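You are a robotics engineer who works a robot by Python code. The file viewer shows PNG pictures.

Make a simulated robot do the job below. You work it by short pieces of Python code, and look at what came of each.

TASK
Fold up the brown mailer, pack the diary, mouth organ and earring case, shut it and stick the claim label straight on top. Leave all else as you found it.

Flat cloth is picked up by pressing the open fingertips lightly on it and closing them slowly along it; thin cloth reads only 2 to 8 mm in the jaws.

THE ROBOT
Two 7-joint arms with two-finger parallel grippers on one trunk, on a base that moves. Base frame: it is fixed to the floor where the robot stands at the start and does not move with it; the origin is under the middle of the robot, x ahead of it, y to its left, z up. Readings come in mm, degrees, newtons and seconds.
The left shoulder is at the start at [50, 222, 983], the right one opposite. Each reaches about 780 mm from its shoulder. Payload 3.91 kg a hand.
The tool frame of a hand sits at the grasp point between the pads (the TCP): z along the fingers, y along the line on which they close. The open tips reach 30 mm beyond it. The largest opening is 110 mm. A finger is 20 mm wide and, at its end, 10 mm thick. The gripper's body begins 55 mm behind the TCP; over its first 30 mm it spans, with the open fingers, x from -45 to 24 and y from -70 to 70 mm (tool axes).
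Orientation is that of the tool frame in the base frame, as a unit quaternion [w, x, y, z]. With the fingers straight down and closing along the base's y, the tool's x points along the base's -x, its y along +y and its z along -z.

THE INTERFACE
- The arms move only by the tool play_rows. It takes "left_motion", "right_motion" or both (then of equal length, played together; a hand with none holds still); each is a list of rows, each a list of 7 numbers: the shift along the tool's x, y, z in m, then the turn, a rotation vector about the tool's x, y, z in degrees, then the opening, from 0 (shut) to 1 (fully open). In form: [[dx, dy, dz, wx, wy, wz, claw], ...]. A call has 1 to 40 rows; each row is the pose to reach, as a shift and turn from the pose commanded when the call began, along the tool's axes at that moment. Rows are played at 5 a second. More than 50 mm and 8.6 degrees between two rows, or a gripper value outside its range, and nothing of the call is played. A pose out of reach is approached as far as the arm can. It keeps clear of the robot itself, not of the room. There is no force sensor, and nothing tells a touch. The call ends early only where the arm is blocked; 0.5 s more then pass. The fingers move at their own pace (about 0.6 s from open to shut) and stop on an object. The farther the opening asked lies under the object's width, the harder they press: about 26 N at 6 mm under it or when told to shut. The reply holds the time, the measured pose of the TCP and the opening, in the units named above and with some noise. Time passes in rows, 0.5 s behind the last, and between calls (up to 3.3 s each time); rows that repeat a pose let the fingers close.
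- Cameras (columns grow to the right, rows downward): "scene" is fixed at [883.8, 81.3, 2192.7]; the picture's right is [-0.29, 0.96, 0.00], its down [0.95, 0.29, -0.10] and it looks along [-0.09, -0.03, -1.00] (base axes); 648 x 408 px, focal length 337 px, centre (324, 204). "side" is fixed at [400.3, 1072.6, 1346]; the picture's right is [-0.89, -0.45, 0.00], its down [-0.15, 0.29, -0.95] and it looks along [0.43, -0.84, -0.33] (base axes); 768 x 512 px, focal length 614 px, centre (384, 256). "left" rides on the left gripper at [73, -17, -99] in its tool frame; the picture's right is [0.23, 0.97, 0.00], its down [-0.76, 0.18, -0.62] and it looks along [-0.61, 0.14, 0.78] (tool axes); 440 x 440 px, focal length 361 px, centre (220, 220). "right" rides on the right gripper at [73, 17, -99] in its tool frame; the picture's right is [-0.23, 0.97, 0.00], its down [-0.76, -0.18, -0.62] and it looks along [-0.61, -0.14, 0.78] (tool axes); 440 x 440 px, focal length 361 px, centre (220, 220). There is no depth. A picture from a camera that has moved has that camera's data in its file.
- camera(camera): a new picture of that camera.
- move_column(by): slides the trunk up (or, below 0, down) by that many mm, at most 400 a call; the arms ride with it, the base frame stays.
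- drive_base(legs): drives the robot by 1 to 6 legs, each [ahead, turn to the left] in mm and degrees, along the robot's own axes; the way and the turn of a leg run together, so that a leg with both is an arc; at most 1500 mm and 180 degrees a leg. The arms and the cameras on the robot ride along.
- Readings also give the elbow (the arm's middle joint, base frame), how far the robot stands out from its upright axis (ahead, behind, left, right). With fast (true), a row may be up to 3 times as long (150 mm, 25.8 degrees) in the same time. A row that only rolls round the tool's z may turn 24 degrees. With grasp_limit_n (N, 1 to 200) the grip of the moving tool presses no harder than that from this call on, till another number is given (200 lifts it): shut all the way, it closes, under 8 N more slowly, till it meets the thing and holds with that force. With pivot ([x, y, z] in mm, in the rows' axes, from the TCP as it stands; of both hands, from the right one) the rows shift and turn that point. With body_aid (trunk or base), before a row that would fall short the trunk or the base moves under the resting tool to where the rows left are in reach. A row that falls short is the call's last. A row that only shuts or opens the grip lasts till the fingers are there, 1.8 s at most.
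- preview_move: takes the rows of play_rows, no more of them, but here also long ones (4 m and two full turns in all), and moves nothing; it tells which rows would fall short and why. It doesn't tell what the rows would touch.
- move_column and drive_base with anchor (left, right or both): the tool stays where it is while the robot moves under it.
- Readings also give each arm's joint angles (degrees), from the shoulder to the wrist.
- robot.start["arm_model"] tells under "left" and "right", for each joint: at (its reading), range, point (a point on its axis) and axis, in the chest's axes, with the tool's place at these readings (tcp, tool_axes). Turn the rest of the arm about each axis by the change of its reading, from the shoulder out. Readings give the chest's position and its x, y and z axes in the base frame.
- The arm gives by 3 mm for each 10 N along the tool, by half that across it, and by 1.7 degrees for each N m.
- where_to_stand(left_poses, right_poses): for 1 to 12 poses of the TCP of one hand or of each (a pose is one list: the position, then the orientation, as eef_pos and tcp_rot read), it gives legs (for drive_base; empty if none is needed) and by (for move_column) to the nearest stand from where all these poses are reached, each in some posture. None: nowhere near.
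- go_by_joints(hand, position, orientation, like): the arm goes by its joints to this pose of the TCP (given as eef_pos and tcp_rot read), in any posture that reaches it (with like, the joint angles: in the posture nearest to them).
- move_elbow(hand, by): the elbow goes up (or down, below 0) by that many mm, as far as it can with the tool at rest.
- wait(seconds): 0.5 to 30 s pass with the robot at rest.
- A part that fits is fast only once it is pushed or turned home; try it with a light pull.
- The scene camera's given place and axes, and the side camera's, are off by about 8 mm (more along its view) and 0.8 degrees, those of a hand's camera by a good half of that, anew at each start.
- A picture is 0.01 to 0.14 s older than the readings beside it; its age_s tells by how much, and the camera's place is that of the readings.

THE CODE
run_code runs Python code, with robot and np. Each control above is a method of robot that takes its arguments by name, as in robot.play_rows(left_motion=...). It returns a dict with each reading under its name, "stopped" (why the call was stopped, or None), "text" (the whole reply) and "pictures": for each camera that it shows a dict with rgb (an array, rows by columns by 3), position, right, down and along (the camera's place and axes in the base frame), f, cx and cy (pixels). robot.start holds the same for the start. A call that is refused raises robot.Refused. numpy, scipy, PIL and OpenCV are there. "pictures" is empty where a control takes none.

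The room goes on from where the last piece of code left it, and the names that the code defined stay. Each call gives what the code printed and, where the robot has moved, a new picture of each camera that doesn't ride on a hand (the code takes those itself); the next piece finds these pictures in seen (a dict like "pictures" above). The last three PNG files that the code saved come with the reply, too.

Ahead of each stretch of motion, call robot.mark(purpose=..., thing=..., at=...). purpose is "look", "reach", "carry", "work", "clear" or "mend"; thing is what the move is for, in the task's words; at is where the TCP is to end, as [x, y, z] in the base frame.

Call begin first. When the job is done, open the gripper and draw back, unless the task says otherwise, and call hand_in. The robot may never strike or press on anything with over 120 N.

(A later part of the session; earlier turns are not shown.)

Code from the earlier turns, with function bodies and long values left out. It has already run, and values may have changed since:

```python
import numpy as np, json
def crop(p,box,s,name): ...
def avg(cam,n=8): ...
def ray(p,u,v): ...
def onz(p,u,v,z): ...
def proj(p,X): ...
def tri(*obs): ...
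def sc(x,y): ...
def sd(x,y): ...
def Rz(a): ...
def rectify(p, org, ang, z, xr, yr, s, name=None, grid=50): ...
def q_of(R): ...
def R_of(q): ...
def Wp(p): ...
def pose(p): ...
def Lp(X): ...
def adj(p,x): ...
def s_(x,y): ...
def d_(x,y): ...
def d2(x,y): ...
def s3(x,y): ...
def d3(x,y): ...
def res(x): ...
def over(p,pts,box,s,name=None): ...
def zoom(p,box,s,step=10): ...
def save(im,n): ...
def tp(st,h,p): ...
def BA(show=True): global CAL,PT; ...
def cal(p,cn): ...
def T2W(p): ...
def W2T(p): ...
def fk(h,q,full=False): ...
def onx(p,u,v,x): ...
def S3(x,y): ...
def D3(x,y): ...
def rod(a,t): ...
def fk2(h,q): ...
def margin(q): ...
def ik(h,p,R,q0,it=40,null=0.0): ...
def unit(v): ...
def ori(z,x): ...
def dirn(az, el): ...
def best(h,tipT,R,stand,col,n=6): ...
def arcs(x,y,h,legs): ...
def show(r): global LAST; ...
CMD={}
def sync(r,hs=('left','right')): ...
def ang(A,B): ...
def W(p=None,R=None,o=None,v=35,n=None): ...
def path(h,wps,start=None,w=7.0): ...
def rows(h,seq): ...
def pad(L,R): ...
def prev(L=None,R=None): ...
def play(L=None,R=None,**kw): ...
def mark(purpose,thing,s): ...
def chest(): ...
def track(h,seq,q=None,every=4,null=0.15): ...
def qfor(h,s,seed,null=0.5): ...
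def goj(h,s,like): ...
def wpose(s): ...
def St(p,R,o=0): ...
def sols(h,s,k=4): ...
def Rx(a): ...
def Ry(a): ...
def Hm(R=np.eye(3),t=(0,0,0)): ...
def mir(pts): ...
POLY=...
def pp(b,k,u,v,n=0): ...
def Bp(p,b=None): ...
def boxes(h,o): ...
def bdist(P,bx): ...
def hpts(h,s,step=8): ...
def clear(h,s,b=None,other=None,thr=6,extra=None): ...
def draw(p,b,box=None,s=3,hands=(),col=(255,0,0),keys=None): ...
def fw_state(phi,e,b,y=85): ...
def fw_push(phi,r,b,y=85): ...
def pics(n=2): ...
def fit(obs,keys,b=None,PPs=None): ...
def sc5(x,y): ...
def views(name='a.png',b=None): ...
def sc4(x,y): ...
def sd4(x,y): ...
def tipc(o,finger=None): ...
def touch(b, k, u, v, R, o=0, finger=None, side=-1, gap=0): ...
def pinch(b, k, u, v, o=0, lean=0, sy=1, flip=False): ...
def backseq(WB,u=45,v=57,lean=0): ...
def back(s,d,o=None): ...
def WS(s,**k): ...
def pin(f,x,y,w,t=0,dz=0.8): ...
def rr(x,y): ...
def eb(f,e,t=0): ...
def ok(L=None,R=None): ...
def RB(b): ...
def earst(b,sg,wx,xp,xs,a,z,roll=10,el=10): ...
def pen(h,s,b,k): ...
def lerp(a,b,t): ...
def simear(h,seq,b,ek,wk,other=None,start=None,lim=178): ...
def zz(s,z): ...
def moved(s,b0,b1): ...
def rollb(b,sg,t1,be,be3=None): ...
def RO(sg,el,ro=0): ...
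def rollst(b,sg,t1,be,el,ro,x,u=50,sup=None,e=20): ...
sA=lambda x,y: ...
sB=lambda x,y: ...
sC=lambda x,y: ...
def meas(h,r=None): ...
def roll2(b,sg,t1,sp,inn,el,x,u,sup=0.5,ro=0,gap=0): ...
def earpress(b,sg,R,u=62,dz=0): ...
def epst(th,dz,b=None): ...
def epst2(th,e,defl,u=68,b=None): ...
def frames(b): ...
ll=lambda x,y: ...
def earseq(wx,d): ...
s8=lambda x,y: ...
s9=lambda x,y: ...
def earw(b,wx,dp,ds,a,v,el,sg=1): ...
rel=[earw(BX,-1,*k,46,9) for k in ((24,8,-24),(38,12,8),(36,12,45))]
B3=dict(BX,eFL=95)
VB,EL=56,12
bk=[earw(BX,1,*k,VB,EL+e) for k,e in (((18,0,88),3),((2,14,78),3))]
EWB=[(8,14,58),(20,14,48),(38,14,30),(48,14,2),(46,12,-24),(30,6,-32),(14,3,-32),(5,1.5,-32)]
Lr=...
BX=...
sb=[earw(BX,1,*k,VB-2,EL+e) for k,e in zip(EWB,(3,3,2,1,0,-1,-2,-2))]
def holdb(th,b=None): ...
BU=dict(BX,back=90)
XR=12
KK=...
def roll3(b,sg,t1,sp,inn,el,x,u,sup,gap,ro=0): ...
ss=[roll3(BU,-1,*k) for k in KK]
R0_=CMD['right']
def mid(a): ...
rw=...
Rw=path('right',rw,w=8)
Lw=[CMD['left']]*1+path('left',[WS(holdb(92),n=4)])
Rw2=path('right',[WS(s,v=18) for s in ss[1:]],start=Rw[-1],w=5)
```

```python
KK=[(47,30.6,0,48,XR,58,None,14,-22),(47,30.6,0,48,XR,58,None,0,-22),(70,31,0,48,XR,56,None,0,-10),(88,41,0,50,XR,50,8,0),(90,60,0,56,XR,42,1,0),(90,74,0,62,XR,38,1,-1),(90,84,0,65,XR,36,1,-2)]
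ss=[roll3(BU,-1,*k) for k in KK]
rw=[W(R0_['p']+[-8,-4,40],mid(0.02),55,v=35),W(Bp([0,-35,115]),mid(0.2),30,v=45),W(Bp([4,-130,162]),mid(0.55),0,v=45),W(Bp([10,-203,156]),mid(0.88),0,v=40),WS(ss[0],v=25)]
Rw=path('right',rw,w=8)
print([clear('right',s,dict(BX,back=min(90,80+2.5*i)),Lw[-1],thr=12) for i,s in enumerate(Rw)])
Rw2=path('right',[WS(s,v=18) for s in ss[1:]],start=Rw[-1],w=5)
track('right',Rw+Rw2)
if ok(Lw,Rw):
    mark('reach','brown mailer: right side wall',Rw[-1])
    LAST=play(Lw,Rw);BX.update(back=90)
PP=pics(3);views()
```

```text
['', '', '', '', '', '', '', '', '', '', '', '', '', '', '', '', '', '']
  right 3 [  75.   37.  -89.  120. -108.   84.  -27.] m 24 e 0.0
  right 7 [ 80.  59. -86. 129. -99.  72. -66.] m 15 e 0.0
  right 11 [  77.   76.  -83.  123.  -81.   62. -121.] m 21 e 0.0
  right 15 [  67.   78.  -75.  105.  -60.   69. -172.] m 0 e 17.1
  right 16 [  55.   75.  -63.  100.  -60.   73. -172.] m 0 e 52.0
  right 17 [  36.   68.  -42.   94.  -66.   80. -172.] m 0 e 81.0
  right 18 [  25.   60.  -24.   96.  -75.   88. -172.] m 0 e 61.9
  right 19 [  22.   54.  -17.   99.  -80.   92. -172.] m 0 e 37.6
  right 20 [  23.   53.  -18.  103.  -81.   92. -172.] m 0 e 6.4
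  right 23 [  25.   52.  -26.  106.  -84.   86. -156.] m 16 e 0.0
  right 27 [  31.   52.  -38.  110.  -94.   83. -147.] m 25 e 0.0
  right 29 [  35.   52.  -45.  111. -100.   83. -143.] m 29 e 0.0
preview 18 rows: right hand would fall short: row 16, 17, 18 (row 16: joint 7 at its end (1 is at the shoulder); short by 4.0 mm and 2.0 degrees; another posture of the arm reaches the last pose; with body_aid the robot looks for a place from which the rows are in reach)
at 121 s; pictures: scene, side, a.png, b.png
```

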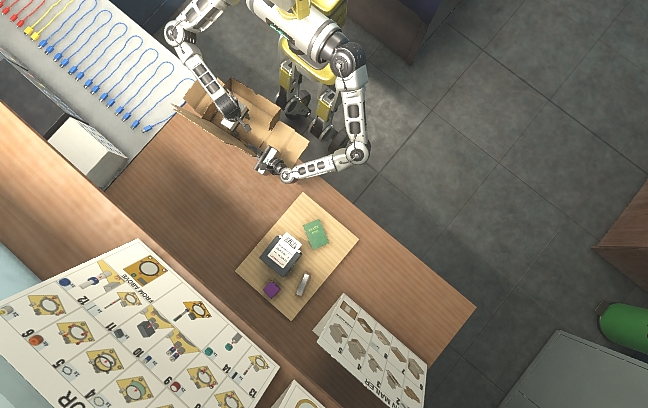

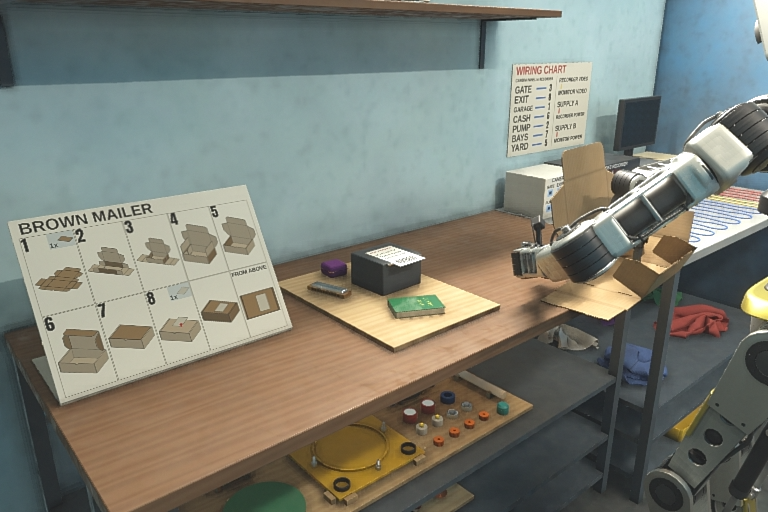

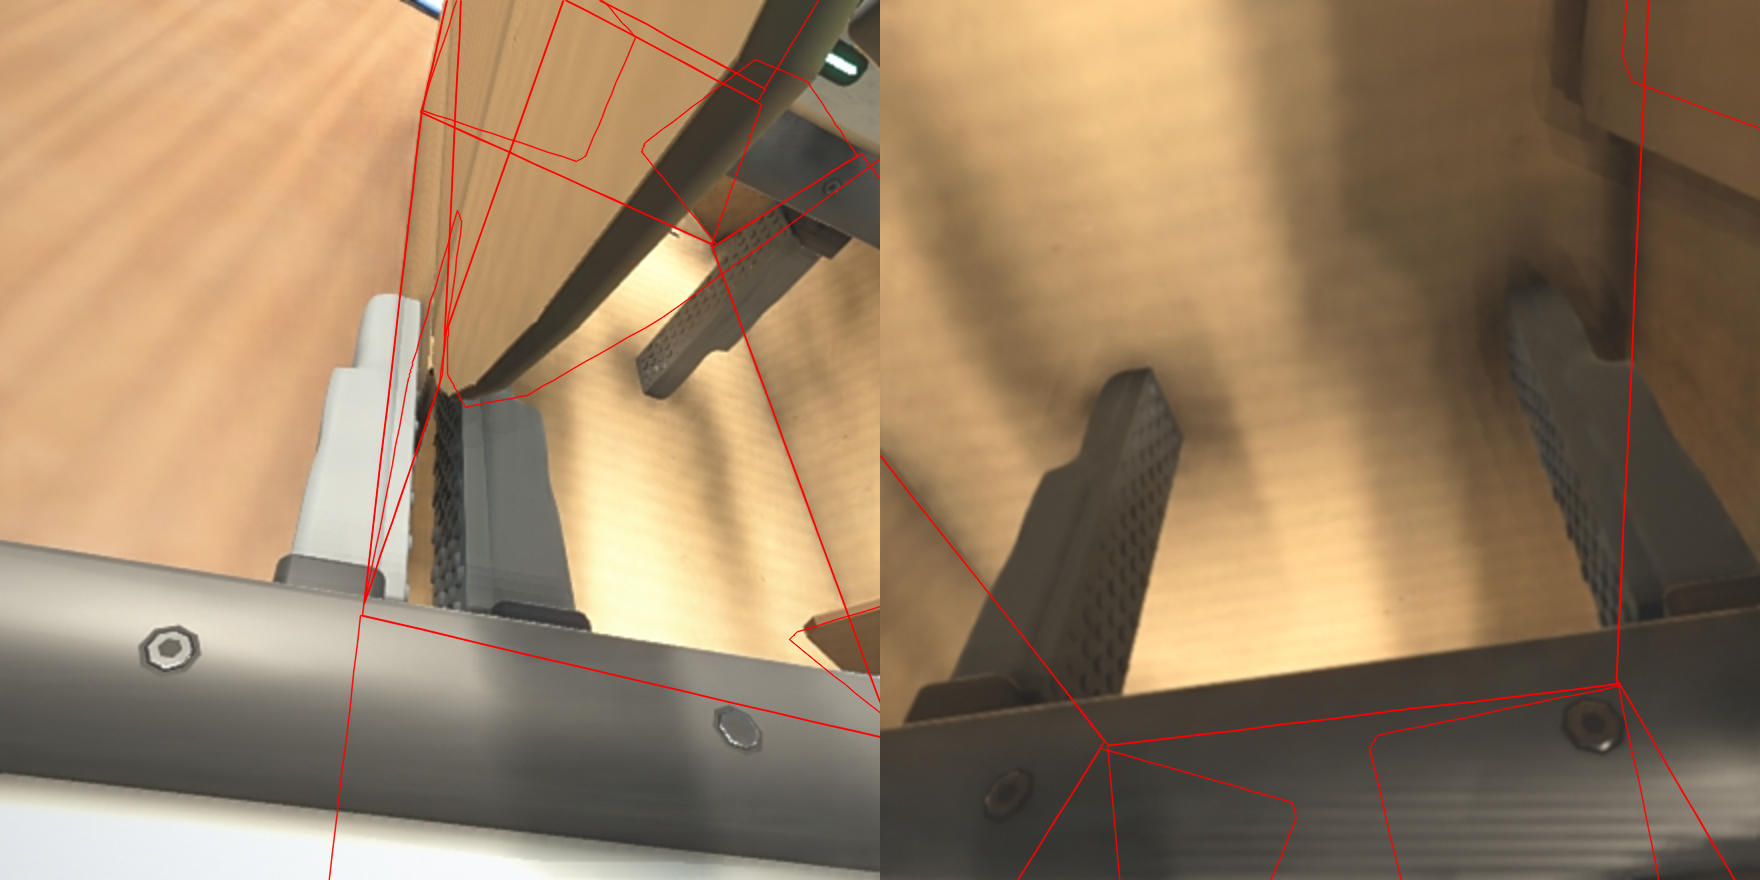

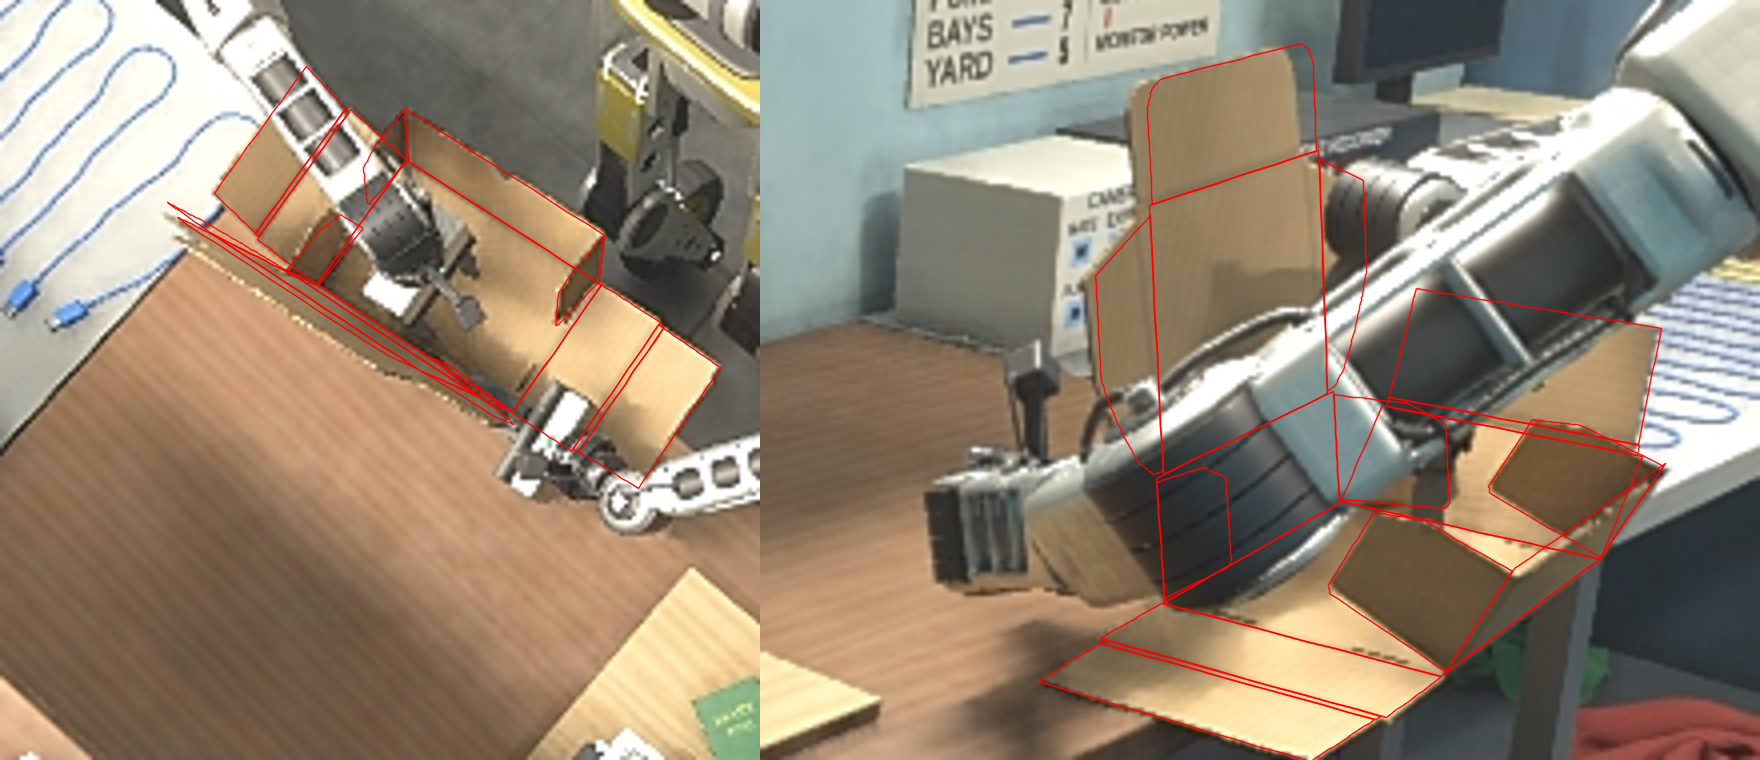

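```python
KK=[(47,30.6,0,48,XR,58,None,14,24),(47,30.6,0,48,XR,58,None,0,24),(70,31,0,48,XR,56,None,0,12),(88,41,0,50,XR,50,8,0),(90,60,0,56,XR,42,1,0),(90,74,0,62,XR,38,1,-1),(90,84,0,65,XR,36,1,-2)]
ss=[roll3(BU,-1,*k) for k in KK]
rw=[W(R0_['p']+[-8,-4,40],mid(0.02),55,v=35),W(Bp([0,-35,115]),mid(0.2),30,v=45),W(Bp([4,-130,162]),mid(0.55),0,v=45),W(Bp([10,-203,156]),mid(0.88),0,v=40),WS(ss[0],v=25)]
Rw=path('right',rw,w=8)
print([clear('right',s,dict(BX,back=min(90,80+2.5*i)),Lw[-1],thr=12) for i,s in enumerate(Rw)])
Rw2=path('right',[WS(s,v=18) for s in ss[1:]],start=Rw[-1],w=5)
track('right',Rw+Rw2)
if ok(Lw,Rw):
    mark('reach','brown mailer: right side wall',Rw[-1])
    LAST=play(Lw,Rw);BX.update(back=90)
    PP=pics(3);views()
```

```text
['tip+/base:11 tip-/base:11', '', '', '', '', '', '', '', '', '', '', '', '', '']
  right 3 [  76.   43.  -86.  122. -103.   82.  -30.] m 22 e 0.0
  right 7 [ 76.  70. -79. 122. -83.  70. -82.] m 22 e 0.0
  right 11 [  69.   77.  -76.  104.  -60.   71. -136.] m 36 e 0.0
  right 15 [  62.   73.  -75.  100.  -58.   69. -150.] m 22 e 0.0
  right 19 [  58.   67.  -72.  106.  -66.   64. -158.] m 14 e 0.0
  right 23 [  59.   62.  -75.  110.  -82.   64. -148.] m 24 e 0.0
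  right 25 [  60.   60.  -77.  111.  -89.   67. -141.] m 31 e 0.0
preview 14 rows: every row is in reach
TEXT ["left joints allow a turn about the tool's z of: [80.0, -340.0]", "right joints allow a turn about the tool's z of: [330.0, -20.0]"]
left tipT [ 93.2 351.1  57.5] z [0.12, -0.98, -0.17] x [-0.01, -0.18, 0.98] open 6.2 q [32, 43, -64, 86, -33, 43, -109]
right tipT [ 64.5  38.3 113.9] z [-0.09, 0.67, -0.74] x [-0.94, 0.18, 0.27] open 0.1 q [54, 73, -67, 94, -58, 74, -154]
t 124.0 stopped None chest [-330.4  313.5  389.9] [210.1, -230.8, -22.4] [-450.0, 32.0] [469.0, 293.0, 485.0, 562.0]
 err left [ 0.5 -0.  -0. ] 0.3
 err right [ 2.4 -1.  -0.8] 0.5
at 124 s; pictures: scene, side, a.png, b.png
```

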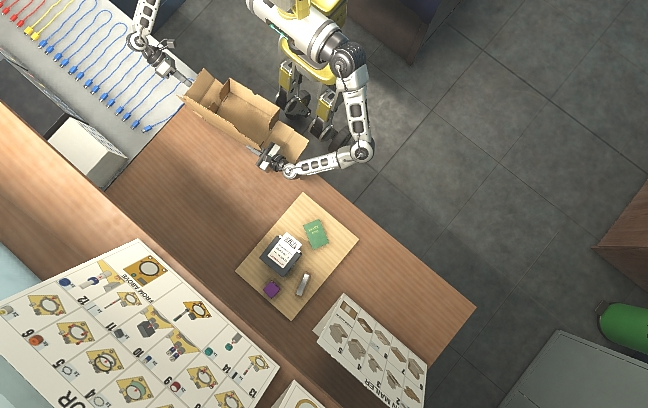

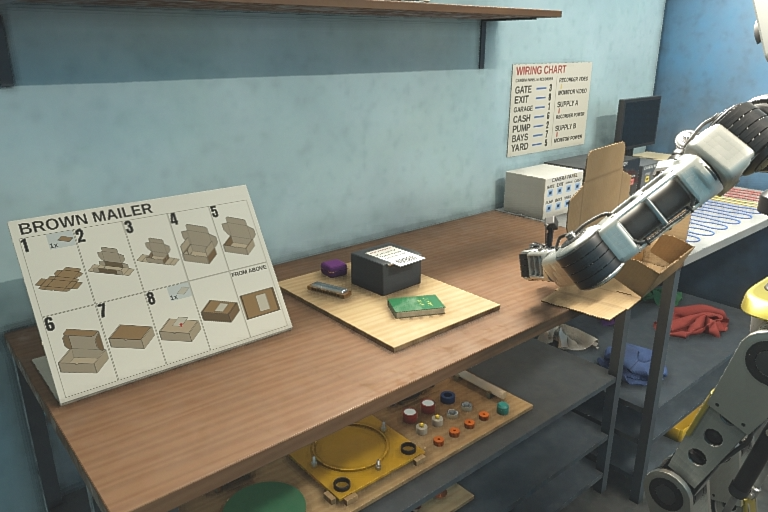

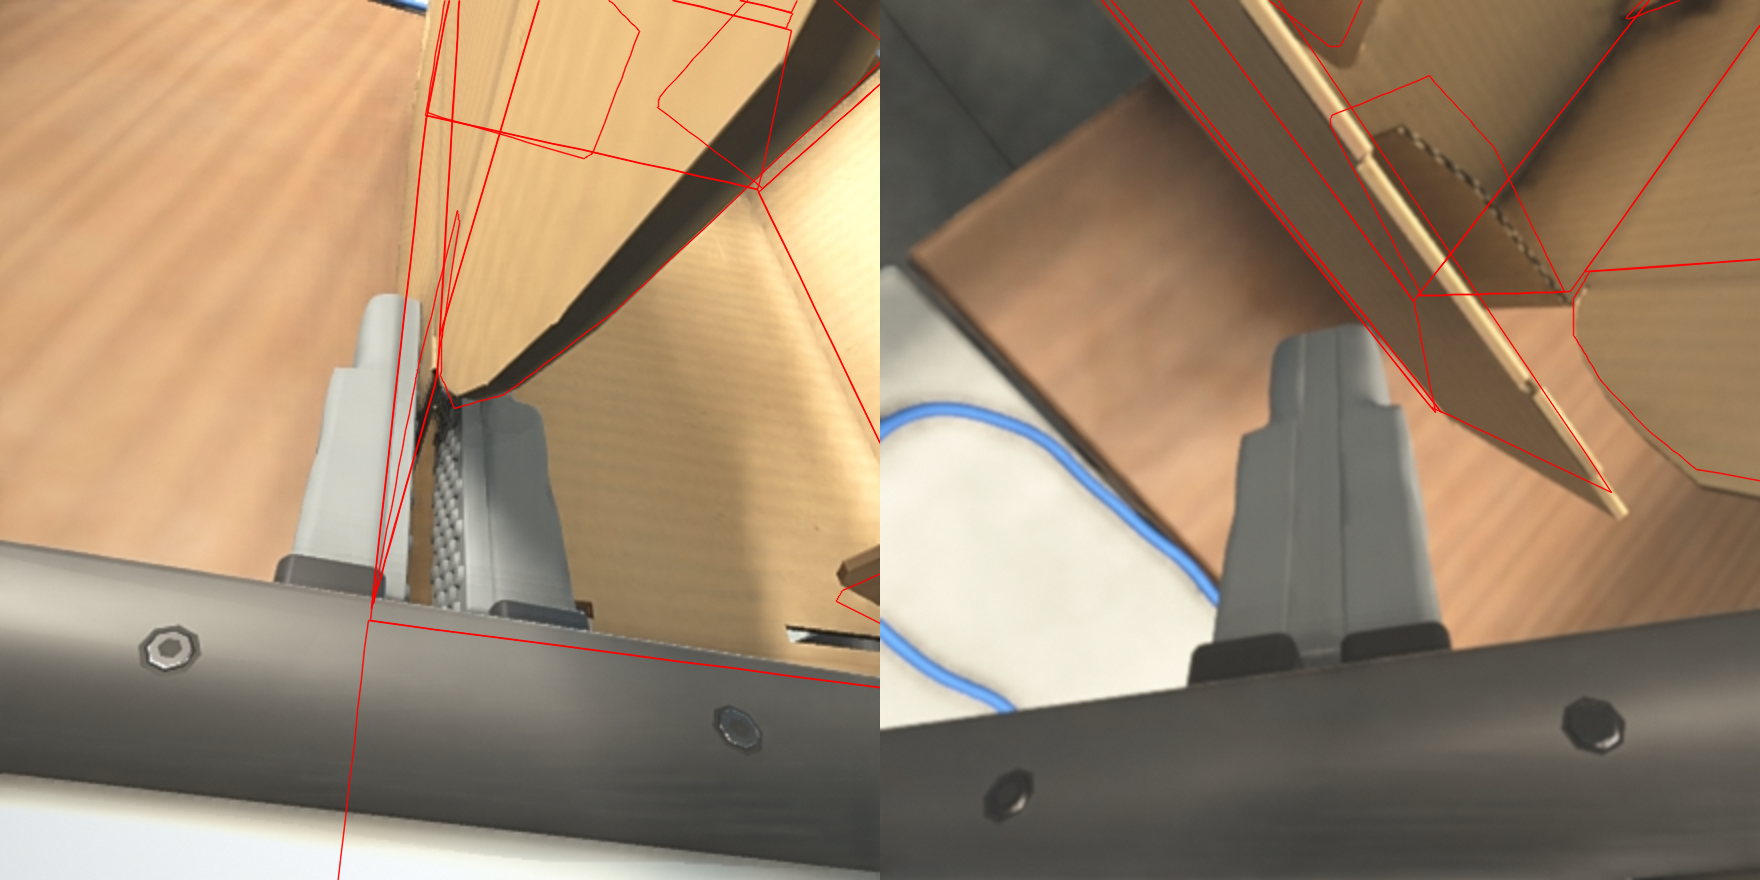

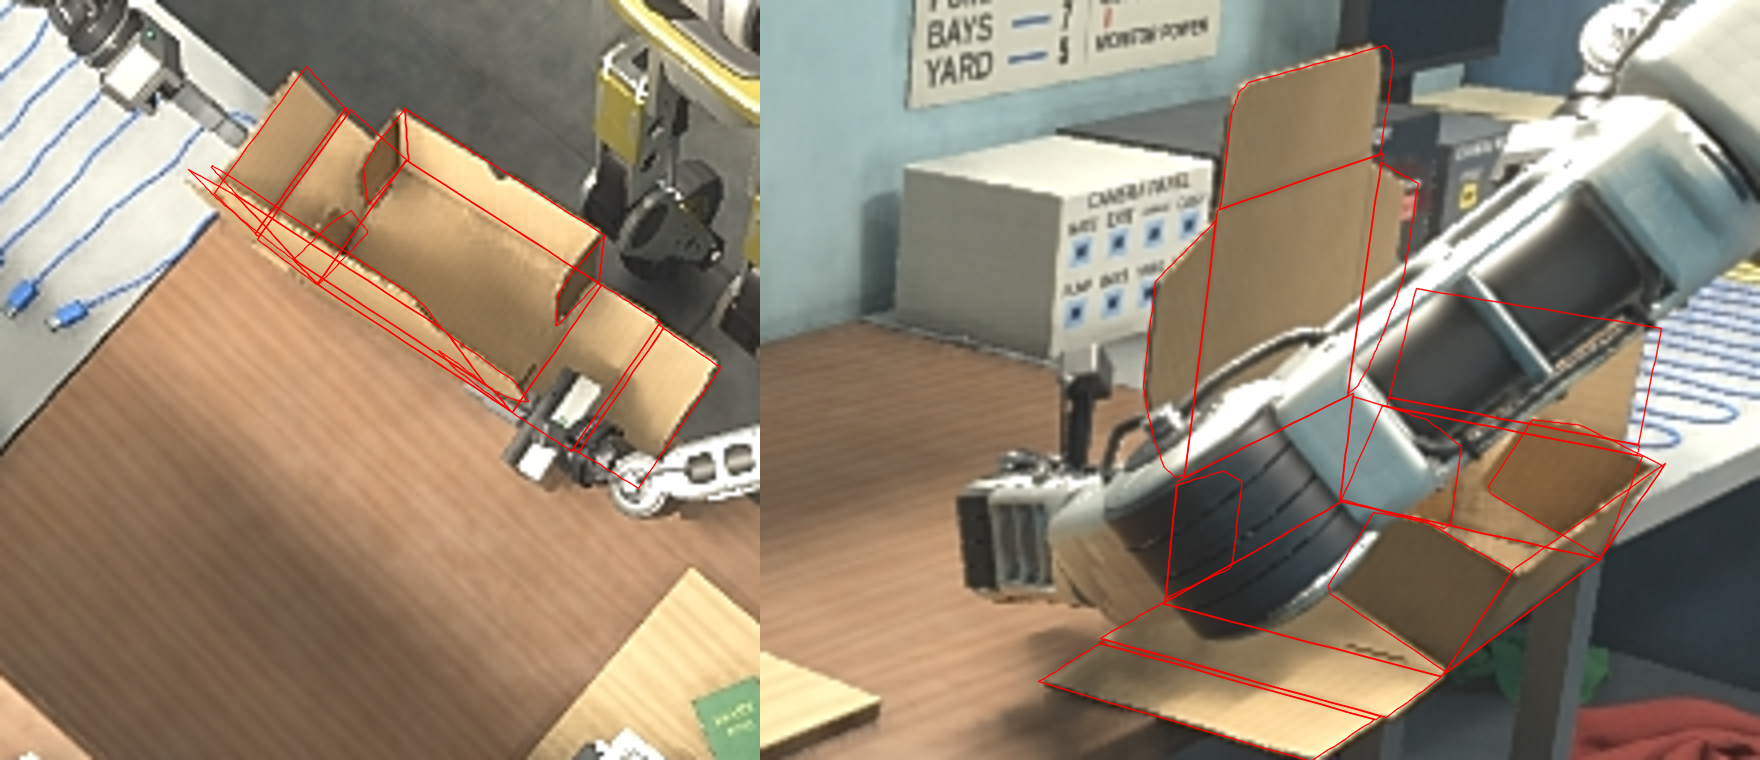

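```python
PP=pics(5)
save(draw(PP['scene'],None,(160,55,320,180),9),'b.png');save(draw(PP['right'],None,(150,0,440,290),4),'c.png')
```

```text
at 124 s; pictures: b.png, c.png
```

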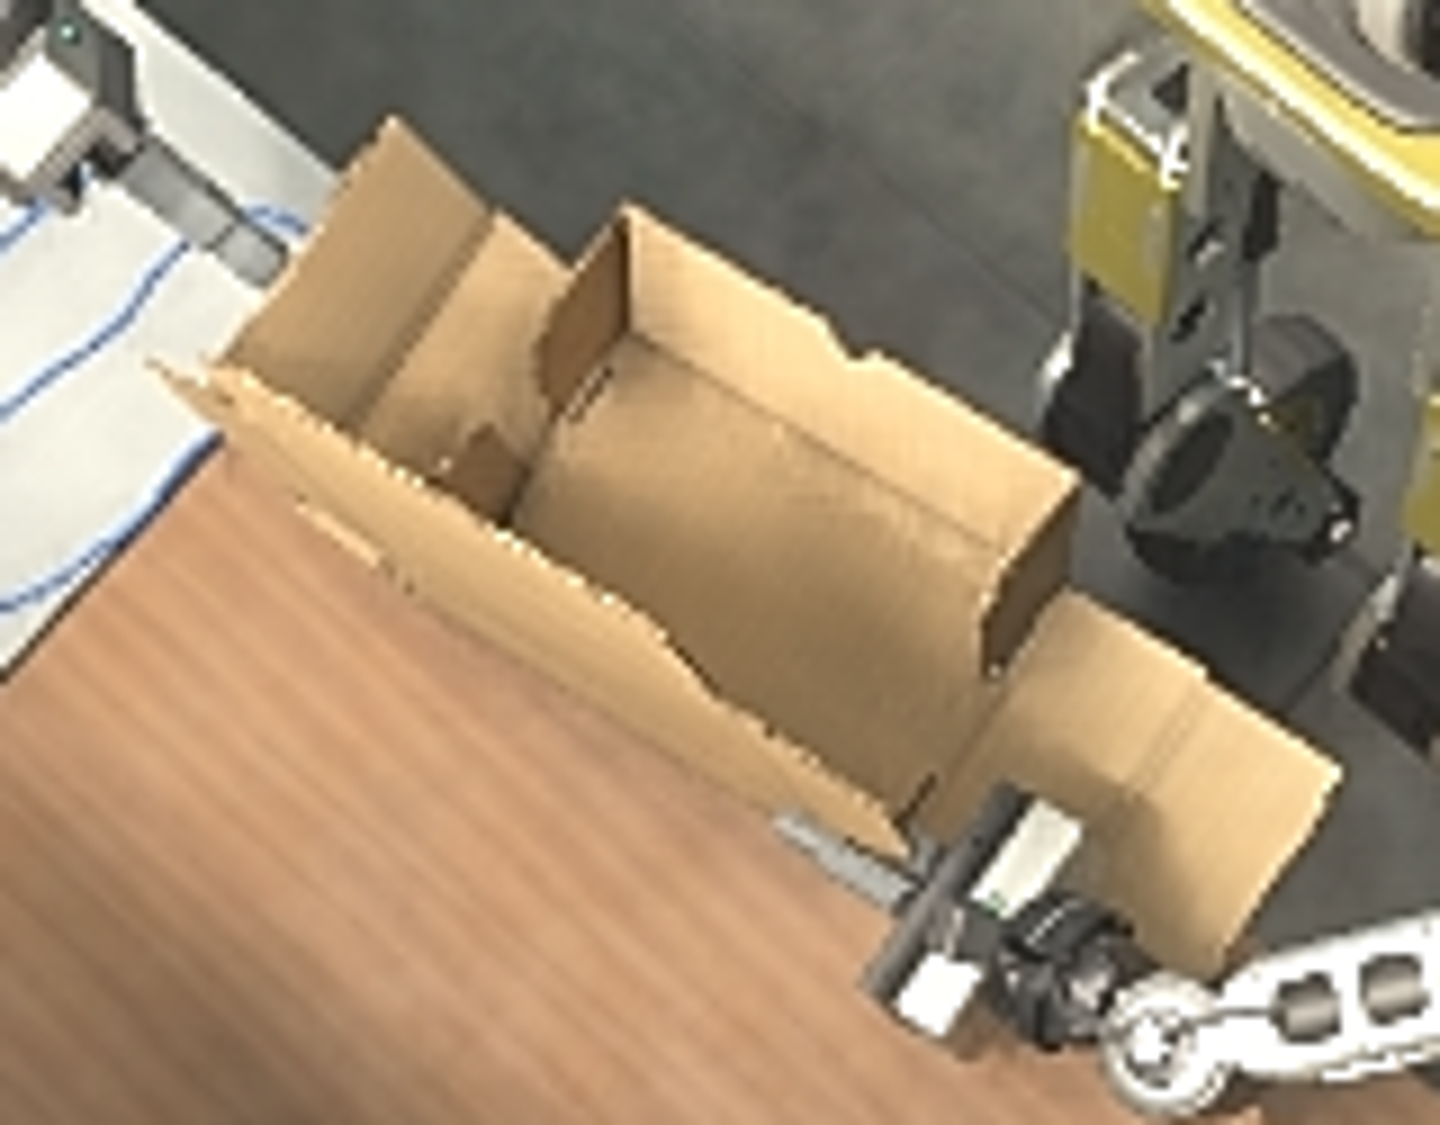

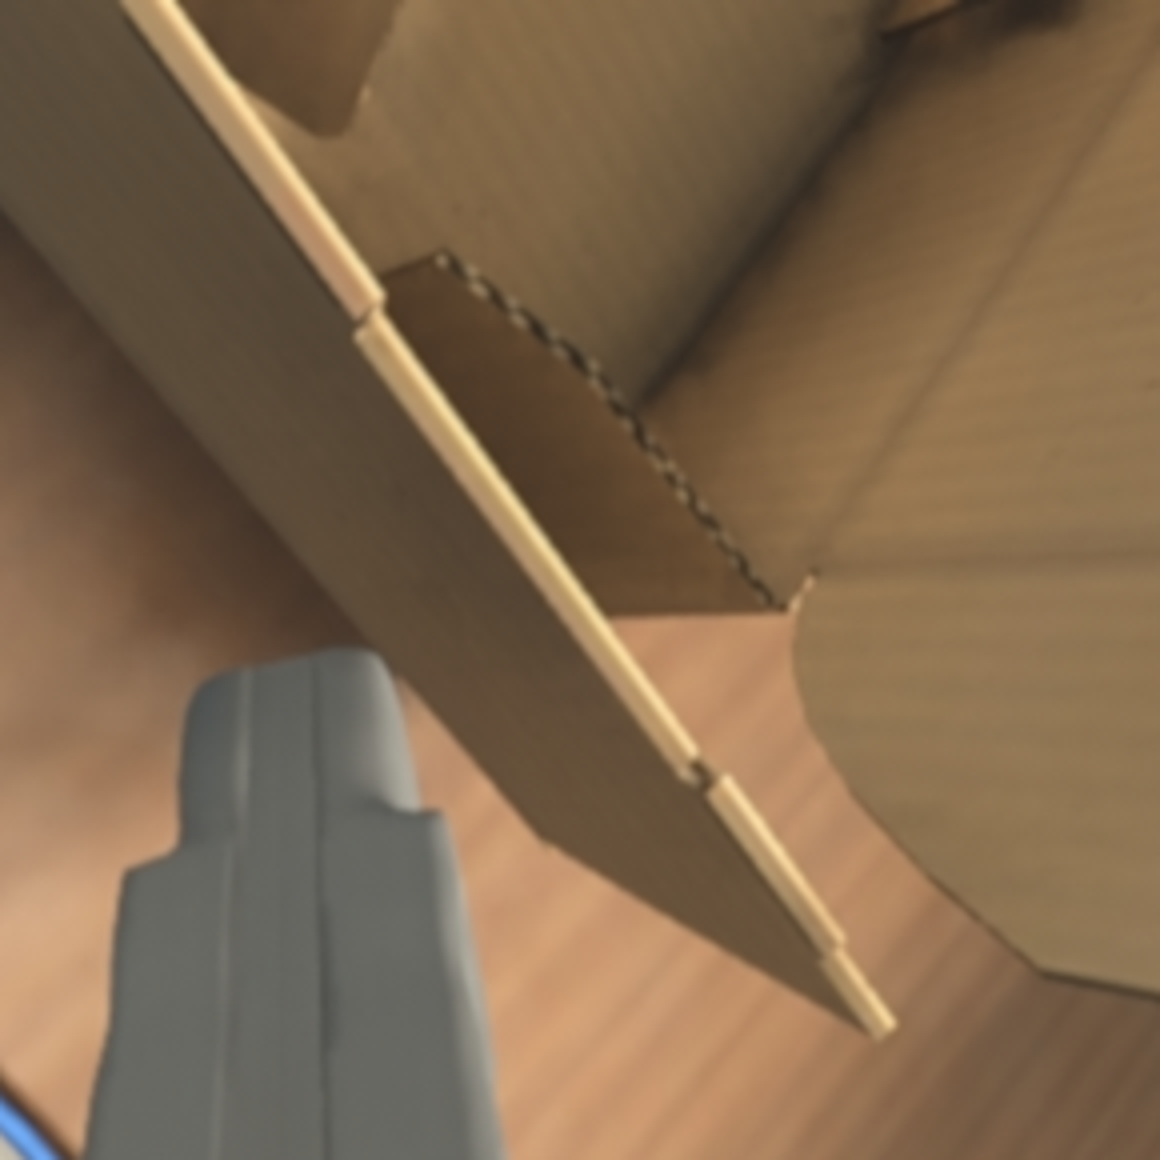

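```python
s9=lambda x,y:(160+x/9,55+y/9);r4=lambda x,y:(150+x/4,y/4)
obs=[('scene','inL',73.5,76.5,*s9(1342,772)),('scene','inL',73.5,-76.5,*s9(1220,975)),('scene','outL',75,82.5,*s9(1205,668)),('scene','base',-60.5,-120,*s9(610,368)),('scene','base',-27,-120,*s9(572,420)),('scene','base',27,120,*s9(935,773)),('scene','front',75,123.5,*s9(625,203)),('scene','front',75,-123.5,*s9(1080,472)),('scene','inR',73.5,-76.5,*s9(392,118)),('scene','outR',75,-82.5,*s9(498,210)),('scene','wR',67,130,*s9(148,360)),
('right','eBR',77,58,*r4(443,255)),('right','back',75,-123.5,*r4(790,608)),('right','lid',0,-114.5,*r4(815,570)),('right','wR',67,70,*r4(1040,970)),('right','inR',73.5,76.5,*r4(888,1033)),('right','inR',76,27,*r4(718,783)),('right','inR',76,-27,*r4(375,303)),('right','outR',75,82.5,*r4(545,842)),('right','eFR',77,-6,*r4(342,130)),
('side','flap',65,105,*sd4(1240,88)),('side','flap',65,-105,*sd4(1380,50)),('side','inL',73.5,-76.5,*sd4(1042,683)),('side','front',75,123.5,*sd4(1655,462))]
BX=fit(obs,['x','y','yaw','front','back','eFR','eBR','lid','outR','spR','wR']);views()
Bi=np.linalg.inv(frames(BX)['base'])
for u,v in POLY['wR']: print((Bi@[*pp(BX,'wR',u,v),1])[:3])
```

```text
{'x': 27.5, 'y': 247.4, 'yaw': 8.8, 'front': 67.9, 'back': 90.4, 'eFR': 98.0, 'eBR': 87.2, 'lid': -0.2, 'outR': 49.4, 'spR': 26.1, 'wR': 2.2} res [ 0.8 -1.1 -5.2  7.   0.6 -0.4  0.3 -0.7  0.2 -0.1  0.2 -0.2 -0.6 -0.  -0.2  0.3  0.5 -0.8  0.5 -0.1 -0.3 -1.5  0.4  0.3 -0.4 -0.2  0.3 -0.7  0.7 -0.   1.1
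  0.4 -1.6 -2.7  0.6  1.9  0.8  0.6 -1.  -0.6 -0.3  1.1  0.1 -0.1  2.6  0.1  0.7 -1.1]
[  81.5 -114.5   77.5]
[  81.  -126.5   78.5]
[  80.4 -142.5   88.5]
[  79.7 -159.5  108.5]
[  79.1 -172.5  128.5]
[  78.7 -181.4  145.5]
[  78.6 -181.4  205.5]
[  81.1 -114.5  228.5]
at 124 s; pictures: a.png, b.png
```

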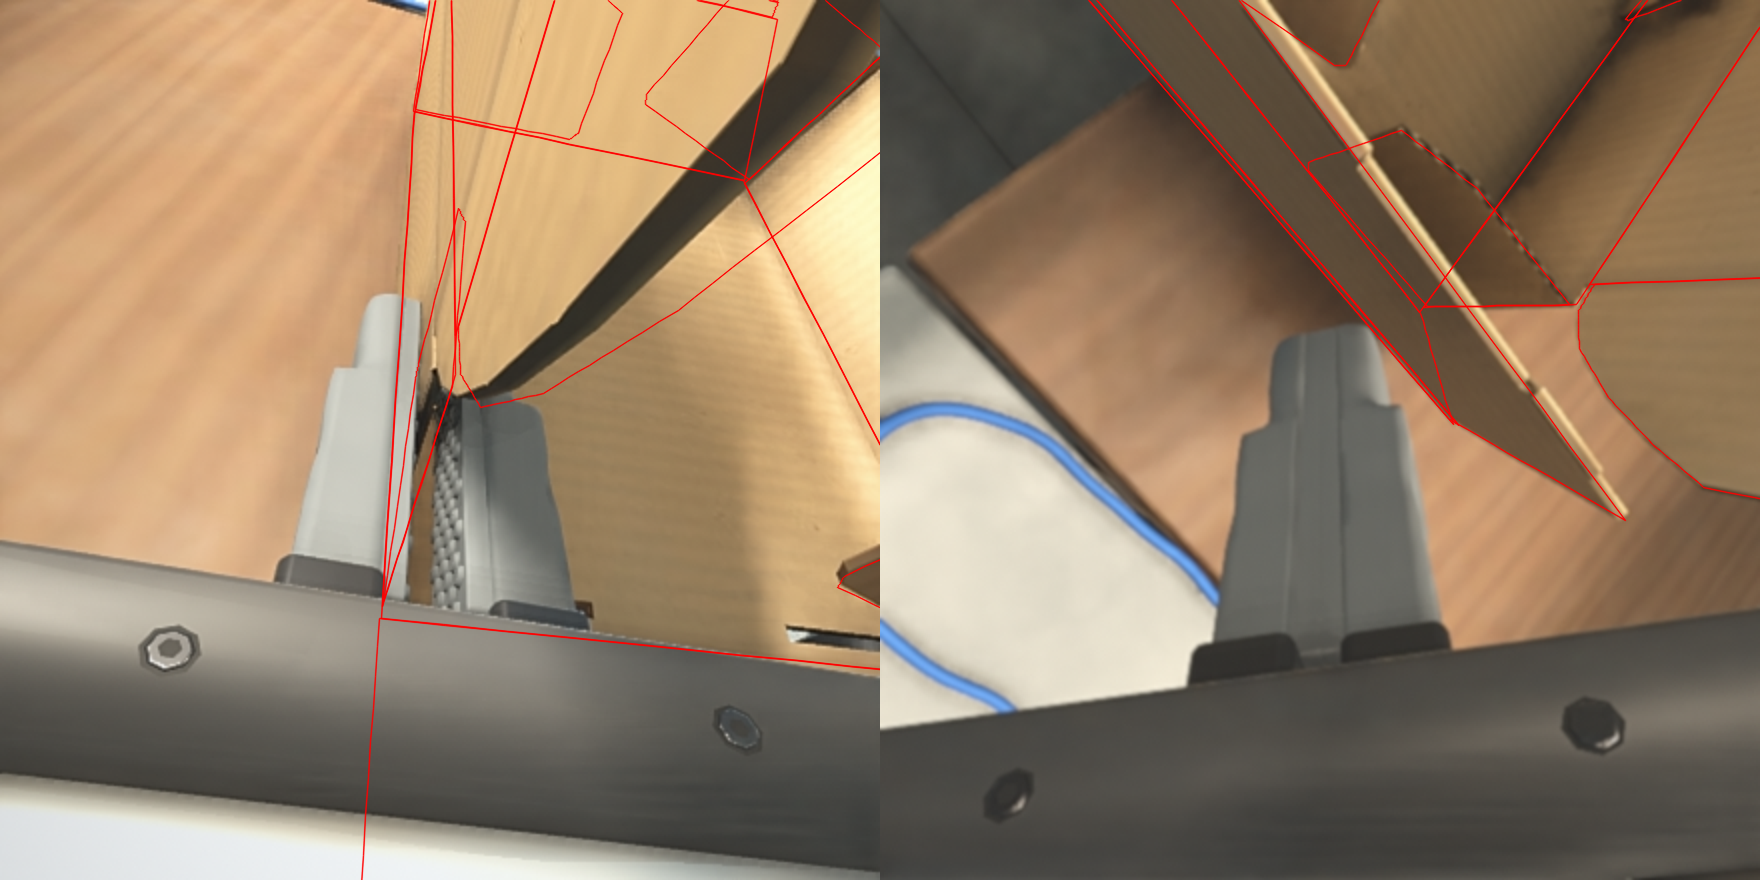

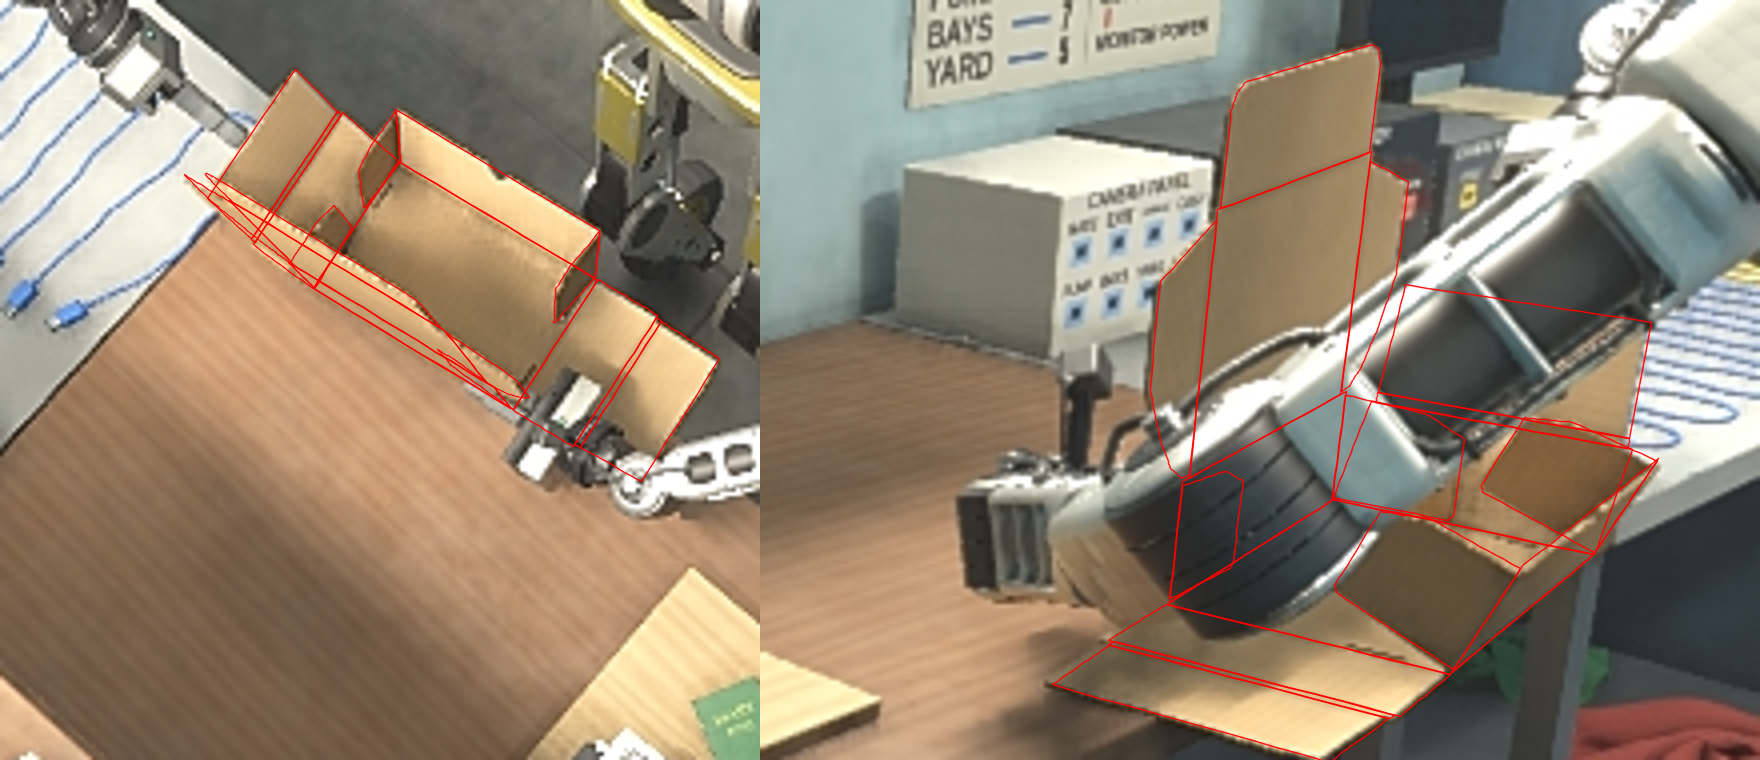

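```python
BH=dict(BX);BH.update(x=25.5,y=250.7,yaw=BU['yaw'])   # frame in which the left pinch was laid out
BH=dict(BU)
obs=[o for o in obs if not(o[0]=='scene' and o[1]=='inL' and o[3]<0)]
BX=fit(obs,['x','y','yaw','front','back','eFR','eBR','lid','outR','spR','wR'])
BU=dict(BX,back=88)
KK=[(49,26,0,48,XR,58,None,0,24),(70,31,0,48,XR,56,None,0,12),(88,41,0,50,XR,50,8,0),(90,60,0,56,XR,42,1,0),(90,74,0,62,XR,38,1,-1),(90,84,0,65,XR,36,1,-2)]
ss=[roll3(BU,-1,*k) for k in KK]
Rw=path('right',[WS(s,v=18) for s in ss[:3]],w=5);Lw=path('left',[WS(holdb(88.5,BH),n=2)])
print(len(Rw))
if ok(Lw,Rw):
    mark('work','brown mailer: right side wall',Rw[-1])
    LAST=play(Lw,Rw);BX=rollb(BU,-1,88,41,0)
    PP=pics(3);views()
```

```text
{'x': 29.3, 'y': 248.1, 'yaw': 8.3, 'front': 66.9, 'back': 90.9, 'eFR': 97.2, 'eBR': 87.2, 'lid': -0.5, 'outR': 49.6, 'spR': 25.6, 'wR': 1.6} res [ 0.4 -0.1  0.4  0.5  0.4 -0.5  0.2  0.1 -0.1  0.4 -0.2  0.1 -0.1  0.9  0.6 -0.7  0.7  0.1 -0.3 -1.6  0.3  0.2 -0.6 -0.   0.2 -0.4  0.3  0.2  0.7  1.  -1.8
 -2.5  0.9  1.3  0.8  0.8 -0.5 -0.3 -0.7  1.   0.5 -0.   0.7 -0.5  0.7 -0.7]
8
preview 8 rows: every row is in reach
TEXT ["left joints allow a turn about the tool's z of: [80.0, -330.0]", "right joints allow a turn about the tool's z of: [340.0, -10.0]"]
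left tipT [ 96.6 351.8  57.8] z [0.11, -0.98, -0.17] x [0.04, -0.17, 0.99] open 6.2 q [34, 43, -65, 85, -32, 44, -106]
right tipT [ 59.1 132.8 102.9] z [-0.09, 0.64, -0.76] x [-0.99, -0.15, -0.0] open 53.7 q [56, 65, -70, 104, -68, 65, -162]
t 126.0 stopped None chest [-330.6  313.3  388.4] [210.1, -230.8, -22.4] [-450.0, 32.0] [474.0, 293.0, 483.0, 550.0]
 err left [0.7 0.4 0.2] 0.4
 err right [ 1.  -0.5 -1.2] 0.5
at 126 s; pictures: scene, side, a.png, b.png
```

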